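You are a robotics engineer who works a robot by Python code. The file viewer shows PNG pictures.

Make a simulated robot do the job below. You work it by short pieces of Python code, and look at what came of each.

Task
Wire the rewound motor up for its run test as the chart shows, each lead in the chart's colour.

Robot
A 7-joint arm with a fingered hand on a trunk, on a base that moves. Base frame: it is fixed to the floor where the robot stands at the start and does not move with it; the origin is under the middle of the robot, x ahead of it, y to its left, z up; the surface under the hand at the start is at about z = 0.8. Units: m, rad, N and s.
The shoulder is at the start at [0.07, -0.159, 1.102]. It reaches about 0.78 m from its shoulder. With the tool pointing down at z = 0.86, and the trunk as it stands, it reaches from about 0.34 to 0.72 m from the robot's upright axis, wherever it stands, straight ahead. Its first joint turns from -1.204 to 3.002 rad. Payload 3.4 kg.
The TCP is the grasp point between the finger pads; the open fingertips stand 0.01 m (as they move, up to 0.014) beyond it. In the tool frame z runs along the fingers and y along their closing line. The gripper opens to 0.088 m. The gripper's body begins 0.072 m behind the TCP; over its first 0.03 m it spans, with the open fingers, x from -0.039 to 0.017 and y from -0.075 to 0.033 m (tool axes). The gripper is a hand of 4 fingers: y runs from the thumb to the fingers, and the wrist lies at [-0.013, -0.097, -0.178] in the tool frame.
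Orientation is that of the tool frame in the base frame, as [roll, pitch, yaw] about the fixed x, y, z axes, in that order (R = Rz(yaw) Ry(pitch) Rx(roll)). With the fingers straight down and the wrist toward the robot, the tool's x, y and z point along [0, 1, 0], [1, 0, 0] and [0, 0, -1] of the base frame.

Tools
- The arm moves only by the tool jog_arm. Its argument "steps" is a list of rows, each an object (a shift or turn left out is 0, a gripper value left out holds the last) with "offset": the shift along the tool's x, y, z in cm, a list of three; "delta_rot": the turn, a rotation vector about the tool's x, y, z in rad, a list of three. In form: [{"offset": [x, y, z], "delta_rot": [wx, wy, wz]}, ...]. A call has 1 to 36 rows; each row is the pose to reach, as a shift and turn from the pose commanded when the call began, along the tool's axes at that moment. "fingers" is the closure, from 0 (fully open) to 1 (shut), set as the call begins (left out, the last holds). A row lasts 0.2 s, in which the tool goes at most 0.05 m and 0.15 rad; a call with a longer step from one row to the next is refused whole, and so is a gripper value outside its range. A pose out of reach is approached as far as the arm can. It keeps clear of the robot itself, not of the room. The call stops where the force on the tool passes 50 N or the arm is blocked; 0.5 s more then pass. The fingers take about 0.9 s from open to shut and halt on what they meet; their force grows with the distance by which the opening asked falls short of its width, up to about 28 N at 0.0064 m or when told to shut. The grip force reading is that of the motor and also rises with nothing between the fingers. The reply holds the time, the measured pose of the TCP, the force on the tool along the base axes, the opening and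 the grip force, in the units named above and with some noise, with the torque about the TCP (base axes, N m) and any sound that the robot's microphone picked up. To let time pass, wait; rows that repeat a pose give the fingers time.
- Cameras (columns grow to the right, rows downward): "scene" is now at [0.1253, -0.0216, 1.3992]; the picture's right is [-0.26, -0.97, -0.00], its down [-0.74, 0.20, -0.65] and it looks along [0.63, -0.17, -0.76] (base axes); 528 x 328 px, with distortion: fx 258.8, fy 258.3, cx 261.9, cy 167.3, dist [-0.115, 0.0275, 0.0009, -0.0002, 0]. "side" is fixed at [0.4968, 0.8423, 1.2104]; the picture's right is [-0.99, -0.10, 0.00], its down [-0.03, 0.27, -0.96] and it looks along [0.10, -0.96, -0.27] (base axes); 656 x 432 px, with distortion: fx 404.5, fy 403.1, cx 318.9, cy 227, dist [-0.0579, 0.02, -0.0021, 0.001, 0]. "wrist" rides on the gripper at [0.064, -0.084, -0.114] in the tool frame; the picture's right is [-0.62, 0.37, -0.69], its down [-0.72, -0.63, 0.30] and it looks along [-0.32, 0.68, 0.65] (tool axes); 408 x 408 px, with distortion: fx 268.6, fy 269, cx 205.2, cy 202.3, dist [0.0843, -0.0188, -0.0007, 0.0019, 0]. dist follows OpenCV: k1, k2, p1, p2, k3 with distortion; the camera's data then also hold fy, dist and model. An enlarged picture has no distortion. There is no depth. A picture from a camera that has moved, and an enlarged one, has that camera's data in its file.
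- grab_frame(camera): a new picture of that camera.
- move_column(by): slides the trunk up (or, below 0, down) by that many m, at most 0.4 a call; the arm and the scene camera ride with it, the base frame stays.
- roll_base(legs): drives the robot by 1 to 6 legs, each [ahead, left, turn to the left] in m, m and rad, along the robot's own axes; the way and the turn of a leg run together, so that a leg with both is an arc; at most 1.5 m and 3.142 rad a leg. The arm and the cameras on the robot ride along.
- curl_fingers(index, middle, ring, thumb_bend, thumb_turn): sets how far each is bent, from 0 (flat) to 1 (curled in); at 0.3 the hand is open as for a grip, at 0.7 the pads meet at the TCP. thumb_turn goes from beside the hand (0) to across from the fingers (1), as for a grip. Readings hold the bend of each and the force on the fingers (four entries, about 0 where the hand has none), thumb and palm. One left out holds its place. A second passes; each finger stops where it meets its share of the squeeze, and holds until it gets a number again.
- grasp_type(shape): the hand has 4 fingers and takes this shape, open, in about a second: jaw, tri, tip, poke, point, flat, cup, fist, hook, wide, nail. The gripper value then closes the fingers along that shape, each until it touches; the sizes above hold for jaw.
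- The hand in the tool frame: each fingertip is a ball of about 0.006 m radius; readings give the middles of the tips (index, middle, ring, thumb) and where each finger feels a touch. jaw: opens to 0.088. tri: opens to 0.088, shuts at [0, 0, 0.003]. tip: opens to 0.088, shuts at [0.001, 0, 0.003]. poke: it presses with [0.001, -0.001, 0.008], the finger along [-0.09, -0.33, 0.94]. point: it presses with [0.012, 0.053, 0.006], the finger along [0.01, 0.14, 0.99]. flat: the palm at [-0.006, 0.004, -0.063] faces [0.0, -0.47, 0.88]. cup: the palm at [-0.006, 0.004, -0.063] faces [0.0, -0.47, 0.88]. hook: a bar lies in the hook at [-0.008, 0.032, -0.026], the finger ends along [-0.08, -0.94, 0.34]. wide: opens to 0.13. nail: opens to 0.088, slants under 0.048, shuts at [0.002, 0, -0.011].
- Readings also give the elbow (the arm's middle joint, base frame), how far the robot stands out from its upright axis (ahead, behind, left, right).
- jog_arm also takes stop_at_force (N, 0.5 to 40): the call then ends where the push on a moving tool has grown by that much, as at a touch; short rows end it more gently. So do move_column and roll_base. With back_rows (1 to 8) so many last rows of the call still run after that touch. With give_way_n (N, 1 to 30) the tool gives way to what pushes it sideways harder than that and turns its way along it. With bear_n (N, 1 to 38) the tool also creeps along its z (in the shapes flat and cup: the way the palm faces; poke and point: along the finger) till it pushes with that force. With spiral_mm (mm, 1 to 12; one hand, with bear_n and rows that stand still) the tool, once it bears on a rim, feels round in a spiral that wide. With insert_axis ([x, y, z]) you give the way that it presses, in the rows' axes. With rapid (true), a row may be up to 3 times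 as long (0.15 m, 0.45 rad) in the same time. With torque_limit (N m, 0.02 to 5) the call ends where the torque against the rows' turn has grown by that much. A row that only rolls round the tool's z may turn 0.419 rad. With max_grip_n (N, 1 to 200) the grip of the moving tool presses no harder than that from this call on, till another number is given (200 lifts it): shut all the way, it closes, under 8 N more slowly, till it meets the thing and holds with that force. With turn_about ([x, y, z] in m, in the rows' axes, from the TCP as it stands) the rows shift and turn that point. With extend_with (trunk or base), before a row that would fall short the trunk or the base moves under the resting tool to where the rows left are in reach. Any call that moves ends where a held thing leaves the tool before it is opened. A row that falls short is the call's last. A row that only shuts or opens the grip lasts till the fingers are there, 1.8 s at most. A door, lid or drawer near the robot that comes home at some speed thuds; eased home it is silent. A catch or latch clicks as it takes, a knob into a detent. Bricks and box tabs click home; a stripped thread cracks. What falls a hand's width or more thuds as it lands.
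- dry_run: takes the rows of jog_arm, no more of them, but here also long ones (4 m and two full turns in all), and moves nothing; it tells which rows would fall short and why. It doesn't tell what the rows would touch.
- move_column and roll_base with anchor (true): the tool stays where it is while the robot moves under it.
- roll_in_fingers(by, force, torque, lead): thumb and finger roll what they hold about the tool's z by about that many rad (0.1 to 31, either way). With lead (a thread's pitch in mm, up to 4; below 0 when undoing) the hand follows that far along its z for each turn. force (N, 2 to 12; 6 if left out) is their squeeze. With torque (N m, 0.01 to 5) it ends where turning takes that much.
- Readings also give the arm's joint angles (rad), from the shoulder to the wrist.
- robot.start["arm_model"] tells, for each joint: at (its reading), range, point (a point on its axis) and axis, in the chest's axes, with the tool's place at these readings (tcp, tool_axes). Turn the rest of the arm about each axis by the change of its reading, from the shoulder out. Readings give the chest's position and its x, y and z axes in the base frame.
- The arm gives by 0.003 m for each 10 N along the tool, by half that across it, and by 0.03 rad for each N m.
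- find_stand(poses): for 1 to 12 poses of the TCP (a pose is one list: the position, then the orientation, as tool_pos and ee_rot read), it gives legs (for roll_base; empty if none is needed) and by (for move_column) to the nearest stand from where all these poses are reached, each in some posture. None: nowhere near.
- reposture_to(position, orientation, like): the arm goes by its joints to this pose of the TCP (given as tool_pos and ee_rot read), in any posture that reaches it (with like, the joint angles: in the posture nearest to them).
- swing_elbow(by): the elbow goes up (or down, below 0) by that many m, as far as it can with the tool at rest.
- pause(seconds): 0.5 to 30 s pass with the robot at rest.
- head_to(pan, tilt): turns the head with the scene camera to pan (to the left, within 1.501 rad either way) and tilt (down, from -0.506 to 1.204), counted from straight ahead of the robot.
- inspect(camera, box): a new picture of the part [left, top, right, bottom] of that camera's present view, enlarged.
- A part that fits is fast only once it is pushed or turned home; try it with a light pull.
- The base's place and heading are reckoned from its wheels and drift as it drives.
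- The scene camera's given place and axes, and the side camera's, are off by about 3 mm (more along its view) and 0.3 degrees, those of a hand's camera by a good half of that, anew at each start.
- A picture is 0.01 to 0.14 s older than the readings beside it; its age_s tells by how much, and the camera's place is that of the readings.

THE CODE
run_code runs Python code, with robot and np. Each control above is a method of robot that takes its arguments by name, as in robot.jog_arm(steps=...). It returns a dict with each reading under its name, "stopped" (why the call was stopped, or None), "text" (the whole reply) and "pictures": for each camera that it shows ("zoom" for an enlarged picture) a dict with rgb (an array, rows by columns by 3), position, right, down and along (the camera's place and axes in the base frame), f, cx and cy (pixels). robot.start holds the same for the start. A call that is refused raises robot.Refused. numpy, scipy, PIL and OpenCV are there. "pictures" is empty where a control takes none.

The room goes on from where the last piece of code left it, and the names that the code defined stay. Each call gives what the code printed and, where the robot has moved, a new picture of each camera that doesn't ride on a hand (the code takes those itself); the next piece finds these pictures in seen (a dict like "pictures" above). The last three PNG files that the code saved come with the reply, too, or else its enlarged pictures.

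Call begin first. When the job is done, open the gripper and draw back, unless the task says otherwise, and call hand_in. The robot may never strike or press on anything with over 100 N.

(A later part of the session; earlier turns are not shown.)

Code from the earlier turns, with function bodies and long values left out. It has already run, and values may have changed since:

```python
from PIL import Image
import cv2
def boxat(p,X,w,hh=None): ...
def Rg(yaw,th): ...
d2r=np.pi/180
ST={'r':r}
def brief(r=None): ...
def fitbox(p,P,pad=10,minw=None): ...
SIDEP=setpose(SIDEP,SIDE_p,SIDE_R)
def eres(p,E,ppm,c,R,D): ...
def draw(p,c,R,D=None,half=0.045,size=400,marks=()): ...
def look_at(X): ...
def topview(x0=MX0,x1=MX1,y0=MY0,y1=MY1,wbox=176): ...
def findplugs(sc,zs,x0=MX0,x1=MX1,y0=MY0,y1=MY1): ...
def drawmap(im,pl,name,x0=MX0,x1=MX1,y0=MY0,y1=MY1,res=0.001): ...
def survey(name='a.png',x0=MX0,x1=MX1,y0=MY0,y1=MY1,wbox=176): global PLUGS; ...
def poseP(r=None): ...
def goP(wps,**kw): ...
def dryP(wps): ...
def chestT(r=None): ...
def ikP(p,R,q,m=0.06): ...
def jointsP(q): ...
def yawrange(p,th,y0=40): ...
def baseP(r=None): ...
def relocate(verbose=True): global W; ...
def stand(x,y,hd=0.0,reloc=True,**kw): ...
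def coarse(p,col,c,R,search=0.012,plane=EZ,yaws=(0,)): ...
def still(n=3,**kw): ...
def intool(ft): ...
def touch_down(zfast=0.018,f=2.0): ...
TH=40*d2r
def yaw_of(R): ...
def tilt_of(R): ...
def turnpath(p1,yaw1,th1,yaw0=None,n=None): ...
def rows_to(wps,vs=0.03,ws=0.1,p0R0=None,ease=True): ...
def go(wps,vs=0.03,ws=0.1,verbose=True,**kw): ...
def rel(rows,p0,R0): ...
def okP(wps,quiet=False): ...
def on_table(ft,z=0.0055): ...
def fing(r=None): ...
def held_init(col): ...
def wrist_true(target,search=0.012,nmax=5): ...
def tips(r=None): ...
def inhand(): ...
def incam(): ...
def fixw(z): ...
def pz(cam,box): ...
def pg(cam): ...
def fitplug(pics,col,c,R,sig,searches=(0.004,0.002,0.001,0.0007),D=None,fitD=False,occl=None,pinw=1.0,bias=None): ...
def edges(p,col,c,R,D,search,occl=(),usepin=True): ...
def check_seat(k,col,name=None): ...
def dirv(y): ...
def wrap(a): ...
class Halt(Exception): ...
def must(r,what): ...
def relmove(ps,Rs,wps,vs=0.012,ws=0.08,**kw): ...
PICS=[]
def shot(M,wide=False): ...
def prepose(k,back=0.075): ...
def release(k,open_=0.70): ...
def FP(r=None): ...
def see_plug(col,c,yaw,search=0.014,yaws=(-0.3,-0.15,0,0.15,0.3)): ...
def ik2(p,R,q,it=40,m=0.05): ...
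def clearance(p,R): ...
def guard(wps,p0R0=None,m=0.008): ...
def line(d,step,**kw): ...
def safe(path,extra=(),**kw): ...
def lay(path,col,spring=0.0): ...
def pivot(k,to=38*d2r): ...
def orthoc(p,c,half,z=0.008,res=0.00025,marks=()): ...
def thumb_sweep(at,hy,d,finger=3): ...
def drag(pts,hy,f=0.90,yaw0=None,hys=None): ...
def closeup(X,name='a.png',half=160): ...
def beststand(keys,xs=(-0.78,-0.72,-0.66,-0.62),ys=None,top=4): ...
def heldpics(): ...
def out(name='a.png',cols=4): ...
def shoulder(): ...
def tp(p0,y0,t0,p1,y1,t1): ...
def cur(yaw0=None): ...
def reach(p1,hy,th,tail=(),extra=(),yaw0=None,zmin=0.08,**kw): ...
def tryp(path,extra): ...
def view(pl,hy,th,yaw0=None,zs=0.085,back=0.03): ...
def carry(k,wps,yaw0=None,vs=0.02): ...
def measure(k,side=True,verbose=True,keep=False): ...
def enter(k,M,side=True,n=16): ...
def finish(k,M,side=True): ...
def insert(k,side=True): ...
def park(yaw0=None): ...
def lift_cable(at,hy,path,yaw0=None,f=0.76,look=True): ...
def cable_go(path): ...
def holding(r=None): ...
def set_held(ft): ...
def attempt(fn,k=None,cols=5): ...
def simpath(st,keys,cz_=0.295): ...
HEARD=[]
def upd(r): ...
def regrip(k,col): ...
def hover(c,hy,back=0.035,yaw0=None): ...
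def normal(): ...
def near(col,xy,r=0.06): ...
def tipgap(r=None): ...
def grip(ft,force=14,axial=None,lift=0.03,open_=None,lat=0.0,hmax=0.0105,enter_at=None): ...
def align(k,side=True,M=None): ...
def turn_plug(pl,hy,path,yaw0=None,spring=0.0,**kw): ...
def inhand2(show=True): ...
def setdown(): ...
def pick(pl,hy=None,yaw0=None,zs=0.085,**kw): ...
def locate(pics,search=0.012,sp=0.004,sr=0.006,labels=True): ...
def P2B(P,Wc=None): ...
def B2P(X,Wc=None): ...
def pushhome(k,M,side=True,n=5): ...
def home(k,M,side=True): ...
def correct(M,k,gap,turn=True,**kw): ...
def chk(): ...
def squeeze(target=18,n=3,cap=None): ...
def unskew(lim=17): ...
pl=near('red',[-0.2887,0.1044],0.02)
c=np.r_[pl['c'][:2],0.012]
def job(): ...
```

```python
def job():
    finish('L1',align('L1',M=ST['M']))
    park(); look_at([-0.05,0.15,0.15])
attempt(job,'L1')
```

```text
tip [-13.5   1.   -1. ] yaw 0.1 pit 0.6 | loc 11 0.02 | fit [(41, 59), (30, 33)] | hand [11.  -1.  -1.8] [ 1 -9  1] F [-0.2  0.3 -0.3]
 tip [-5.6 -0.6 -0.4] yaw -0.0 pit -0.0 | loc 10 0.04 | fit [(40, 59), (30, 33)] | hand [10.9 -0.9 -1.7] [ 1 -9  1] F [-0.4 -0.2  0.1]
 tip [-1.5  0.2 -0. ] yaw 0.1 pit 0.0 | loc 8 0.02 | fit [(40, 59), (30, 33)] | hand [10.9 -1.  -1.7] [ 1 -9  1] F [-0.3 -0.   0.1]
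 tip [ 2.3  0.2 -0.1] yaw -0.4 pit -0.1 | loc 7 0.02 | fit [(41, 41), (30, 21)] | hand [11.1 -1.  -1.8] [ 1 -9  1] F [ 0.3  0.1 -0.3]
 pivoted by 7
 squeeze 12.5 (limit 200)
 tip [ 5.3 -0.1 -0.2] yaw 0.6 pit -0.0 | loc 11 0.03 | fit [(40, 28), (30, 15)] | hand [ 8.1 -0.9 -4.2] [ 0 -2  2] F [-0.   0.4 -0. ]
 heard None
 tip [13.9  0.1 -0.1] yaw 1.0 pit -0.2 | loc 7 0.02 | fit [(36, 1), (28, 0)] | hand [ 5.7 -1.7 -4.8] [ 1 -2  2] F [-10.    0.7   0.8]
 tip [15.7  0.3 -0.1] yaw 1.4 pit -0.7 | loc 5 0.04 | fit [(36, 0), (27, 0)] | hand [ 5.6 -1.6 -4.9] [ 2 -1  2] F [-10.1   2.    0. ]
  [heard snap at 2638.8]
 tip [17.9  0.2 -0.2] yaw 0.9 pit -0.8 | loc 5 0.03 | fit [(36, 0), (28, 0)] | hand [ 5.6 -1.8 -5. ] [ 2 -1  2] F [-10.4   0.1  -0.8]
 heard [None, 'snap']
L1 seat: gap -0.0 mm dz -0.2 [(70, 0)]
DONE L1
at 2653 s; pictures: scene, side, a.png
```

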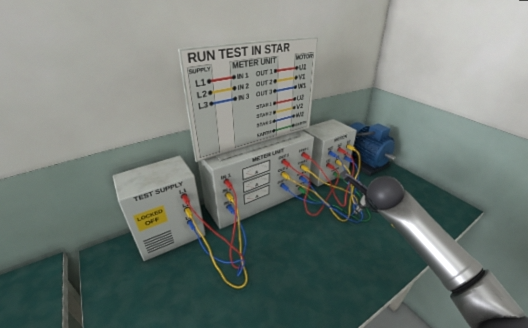

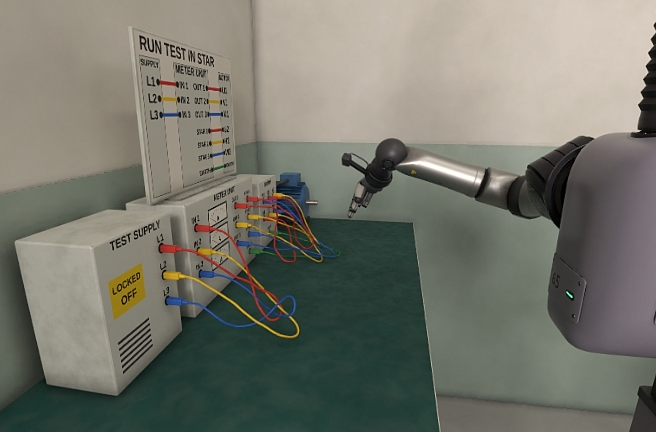

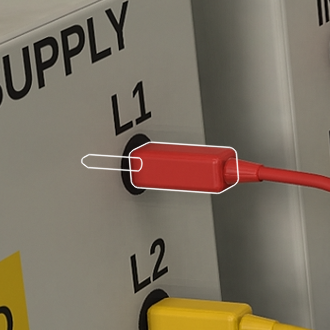

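```python
COL=dict(L1='red',L2='yellow',L3='blue',I1='red',I2='yellow',I3='blue',O1='red',O2='yellow',O3='blue',S1='red',S2='yellow',S3='blue',E='green',U1='red',V1='yellow',W1='blue',U2='red',V2='yellow',W2='blue',ME='green')
print([h for h in HEARD][-30:])
for k,c in COL.items():
    im=check_seat(k,c)[90:310,70:330].copy(); cv2.putText(im,k,(4,20),cv2.FONT_HERSHEY_SIMPLEX,0.7,(0,255,255),2); PICS.append(im)
ims=PICS[:]; PICS.clear()
Image.fromarray(np.vstack([np.hstack(ims[i:i+5]) for i in range(0,20,5)])).save('a.png')
safe((np.array([-0.3,0.1,0.2]),Rg(5*d2r,25*d2r)),vs=0.03)
stand(-0.70,0.17); look_at([0,0.05,0.2]); upd(robot.pause(seconds=0.5)); sc=pg('scene')
z1=pz('scene',fitbox(sc,np.array([[0.03,-0.13,0.24],[0.03,0.37,0.24],[0.03,-0.13,0.6],[0.03,0.37,0.6]]),pad=6))
z2=pz('scene',fitbox(sc,np.array([[0,0.1,0.22],[0,-0.31,0.22],[-0.25,0.05,0],[-0.25,-0.25,0]]),pad=4))
z3=pz('scene',fitbox(sc,np.array([[0,0.5,0.22],[0,0.2,0.22],[-0.25,0.4,0],[-0.25,0.25,0]]),pad=4))
Image.fromarray(z1['rgb']).save('b.png')
h=760; Image.fromarray(np.hstack([cv2.resize(z['rgb'],(int(z['rgb'].shape[1]*h/z['rgb'].shape[0]),h),interpolation=cv2.INTER_CUBIC) for z in (z3,z2)])).save('c.png')
```

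```text
[(1315.7, 'snap'), (1413.5, 'snap'), (1554.0, 'snap'), (1654.0, 'snap'), (1865.6, 'snap'), (1983.8, 'snap'), (2081.9, 'snap'), (2178.7, 'snap'), (2275.2, 'snap'), (2374.4, 'snap'), (2467.1, 'snap'), (2549.0, 'snap'), (2638.8, 'snap')]
L1 seat: gap -0.0 mm dz -0.2 [(70, 0)]
L2 seat: gap -0.2 mm dz -0.2 [(71, 0)]
L3 seat: gap 0.2 mm dz -0.1 [(70, 0)]
I1 seat: gap -0.0 mm dz -0.2 [(63, 0)]
I2 seat: gap -0.1 mm dz -0.2 [(51, 0)]
I3 seat: gap -0.1 mm dz -0.2 [(61, 0)]
O1 seat: gap -0.1 mm dz -0.0 [(51, 0)]
O2 seat: gap 0.1 mm dz 0.2 [(50, 0)]
O3 seat: gap 0.2 mm dz 0.1 [(47, 0)]
S1 seat: gap -0.1 mm dz -0.2 [(47, 0)]
S2 seat: gap -0.2 mm dz -0.1 [(46, 0)]
S3 seat: gap 0.0 mm dz -0.1 [(46, 0)]
E seat: gap 0.1 mm dz -0.1 [(46, 0)]
U1 seat: gap 0.1 mm dz 0.0 [(37, 0)]
V1 seat: gap 0.4 mm dz 0.1 [(36, 0)]
W1 seat: gap -0.0 mm dz 0.2 [(17, 0)]
U2 seat: gap 0.1 mm dz 0.1 [(21, 0)]
V2 seat: gap 0.0 mm dz -0.2 [(25, 0)]
W2 seat: gap 0.1 mm dz -0.0 [(32, 0)]
ME seat: gap -0.0 mm dz -0.3 [(18, 0)]
relocate: n 19 med 0.04 dW [ 0.7  2.6 -0.1  2.5]
base [-0.6957  0.1812  0.0074]
at 2660 s; pictures: scene, side, a.png, b.png
```

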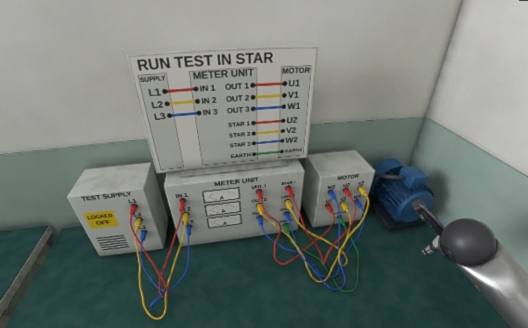

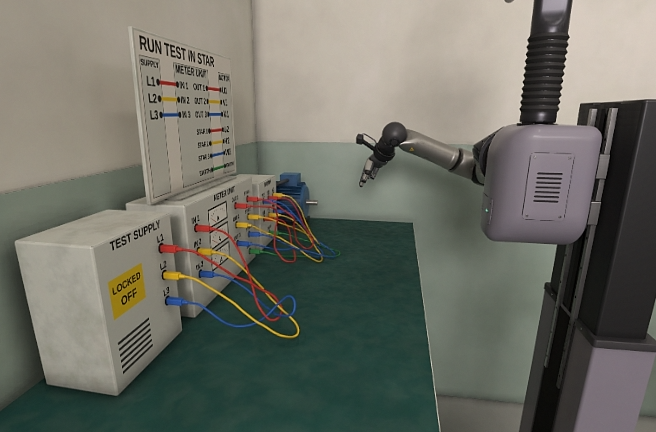

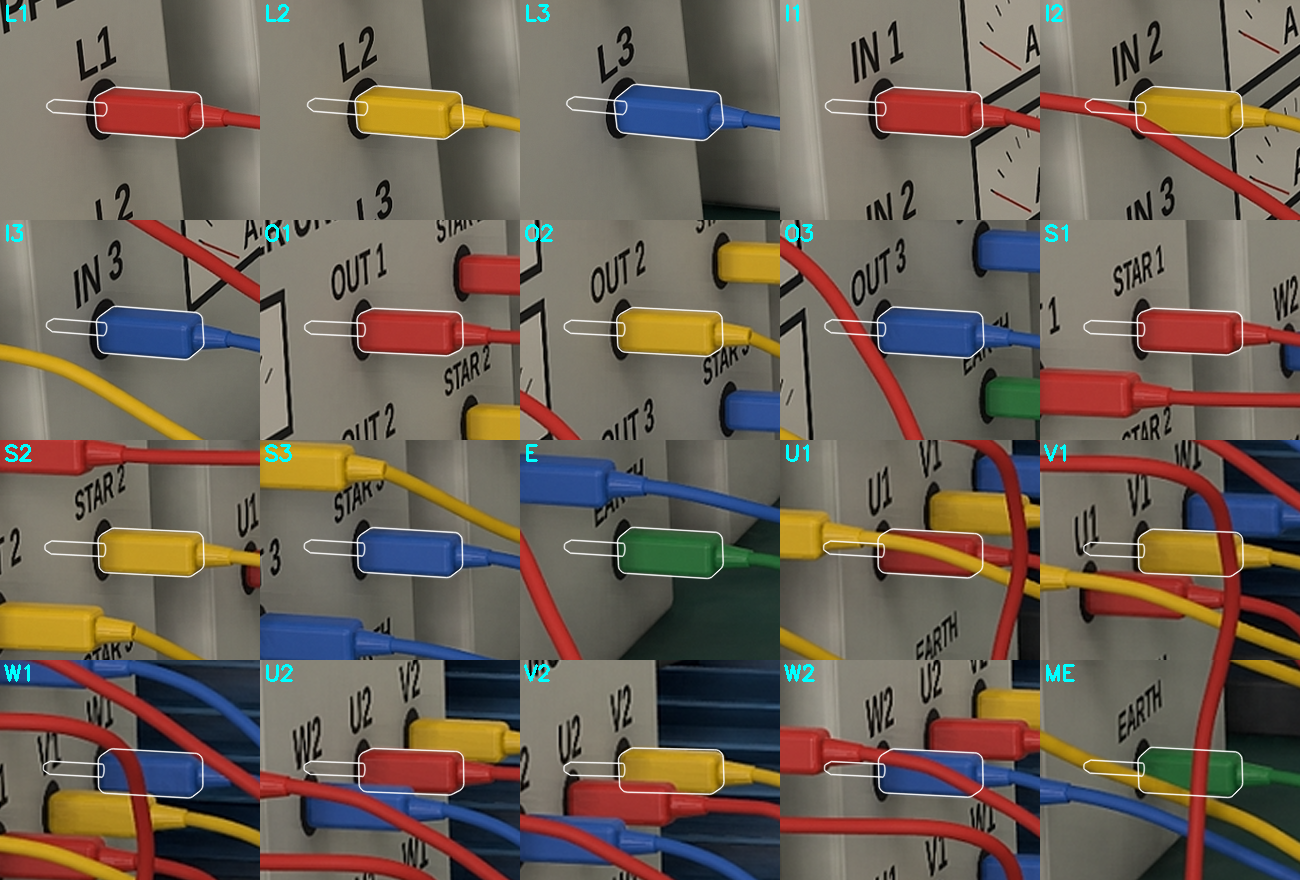

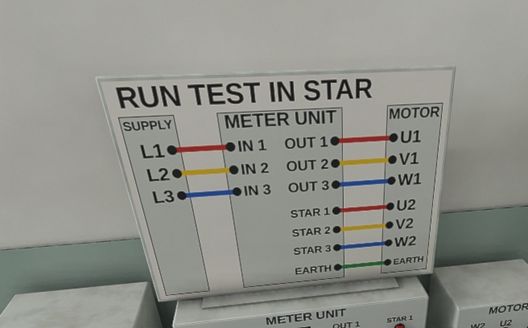

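```python
p,R=poseP(); safe((np.array([-0.33,-0.27,0.25]),R),vs=0.03); still(6,fingers=0.0,max_grip_n=200)
look_at([-0.08,-0.1,0.08]); upd(robot.pause(seconds=1.0)); sc=pg('scene')
z2=pz('scene',fitbox(sc,np.array([[0,0.08,0.21],[0,-0.29,0.2],[-0.25,0.0,0],[-0.25,-0.2,0]]),pad=2))
im=z2['rgb']; print(im.shape); Image.fromarray(cv2.resize(im,None,fx=2,fy=2,interpolation=cv2.INTER_CUBIC)).save('a.png')
z=pz('side',boxat(SIDEP,np.array([-0.11,-0.08,0.09]),130)); Image.fromarray(cv2.resize(z['rgb'],None,fx=1.5,fy=1.5,interpolation=cv2.INTER_CUBIC)).save('b.png')
stand(-0.85,0.17,reloc=False); look_at([0,0.1,0.1]); upd(robot.pause(seconds=3)); brief(); print(poseP()[0])
```

```text
(328, 528, 3)
t 2672.3 p [0.3076, -0.4181, 1.0492] rpy [3.14, -0.435, 0.066] F [0.2, 0.9, 0.1] open 0.0863 q [2.532, 1.977, 1.141, 2.267, 0.841, 1.847, -1.478] elb [-0.0234, -0.3845, 1.0409] chest [-0.0374, 0.041, 1.1219] stop None
[-0.4875 -0.2807  0.2512]
at 2672 s; pictures: scene, side, a.png, b.png
```

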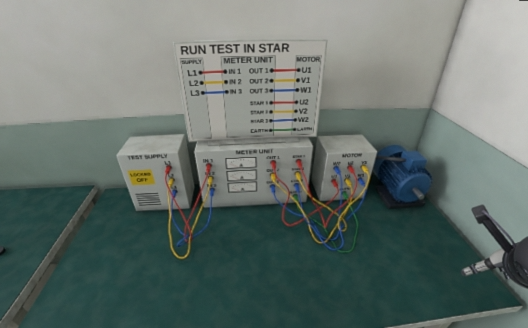

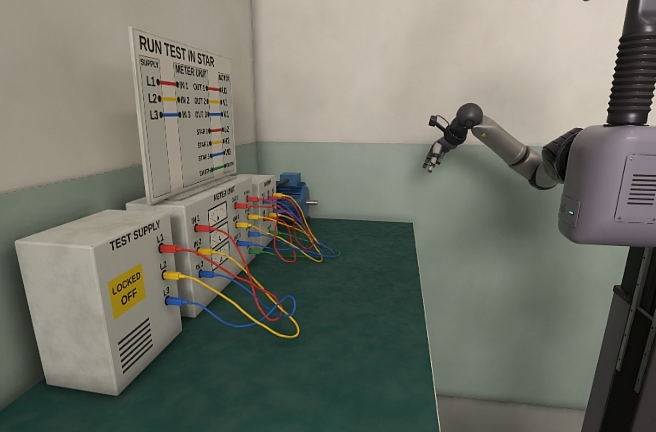

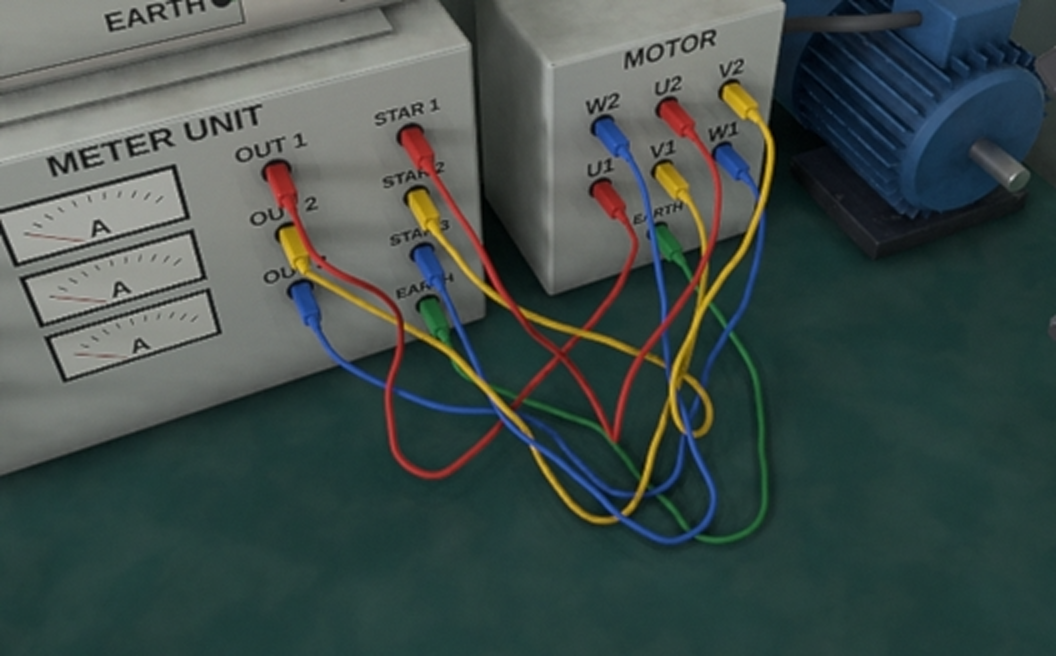

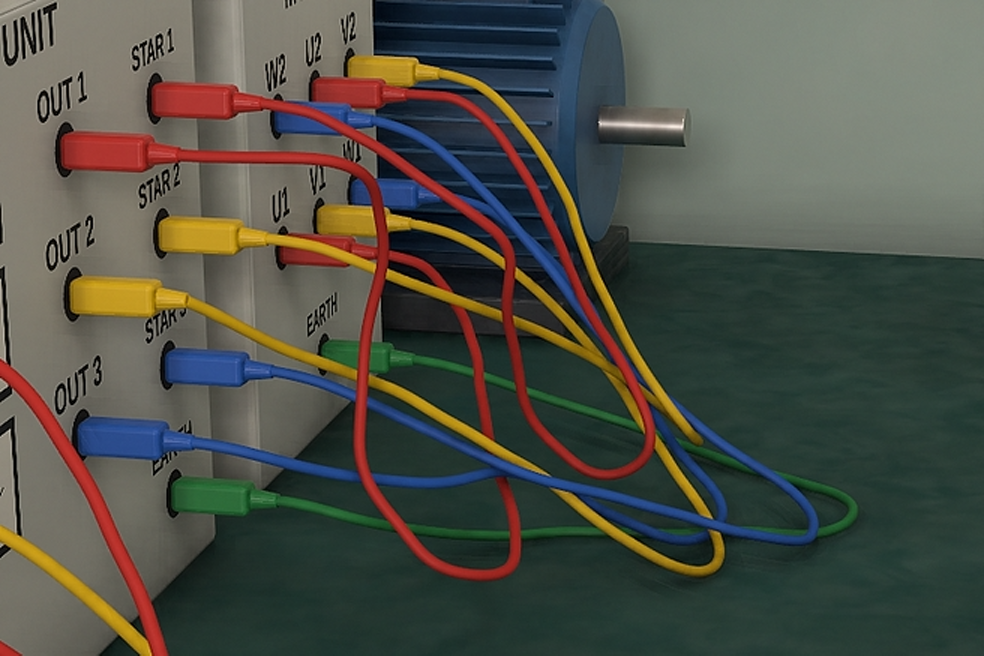

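Request:
hand_in()

```text
Handed in.
```

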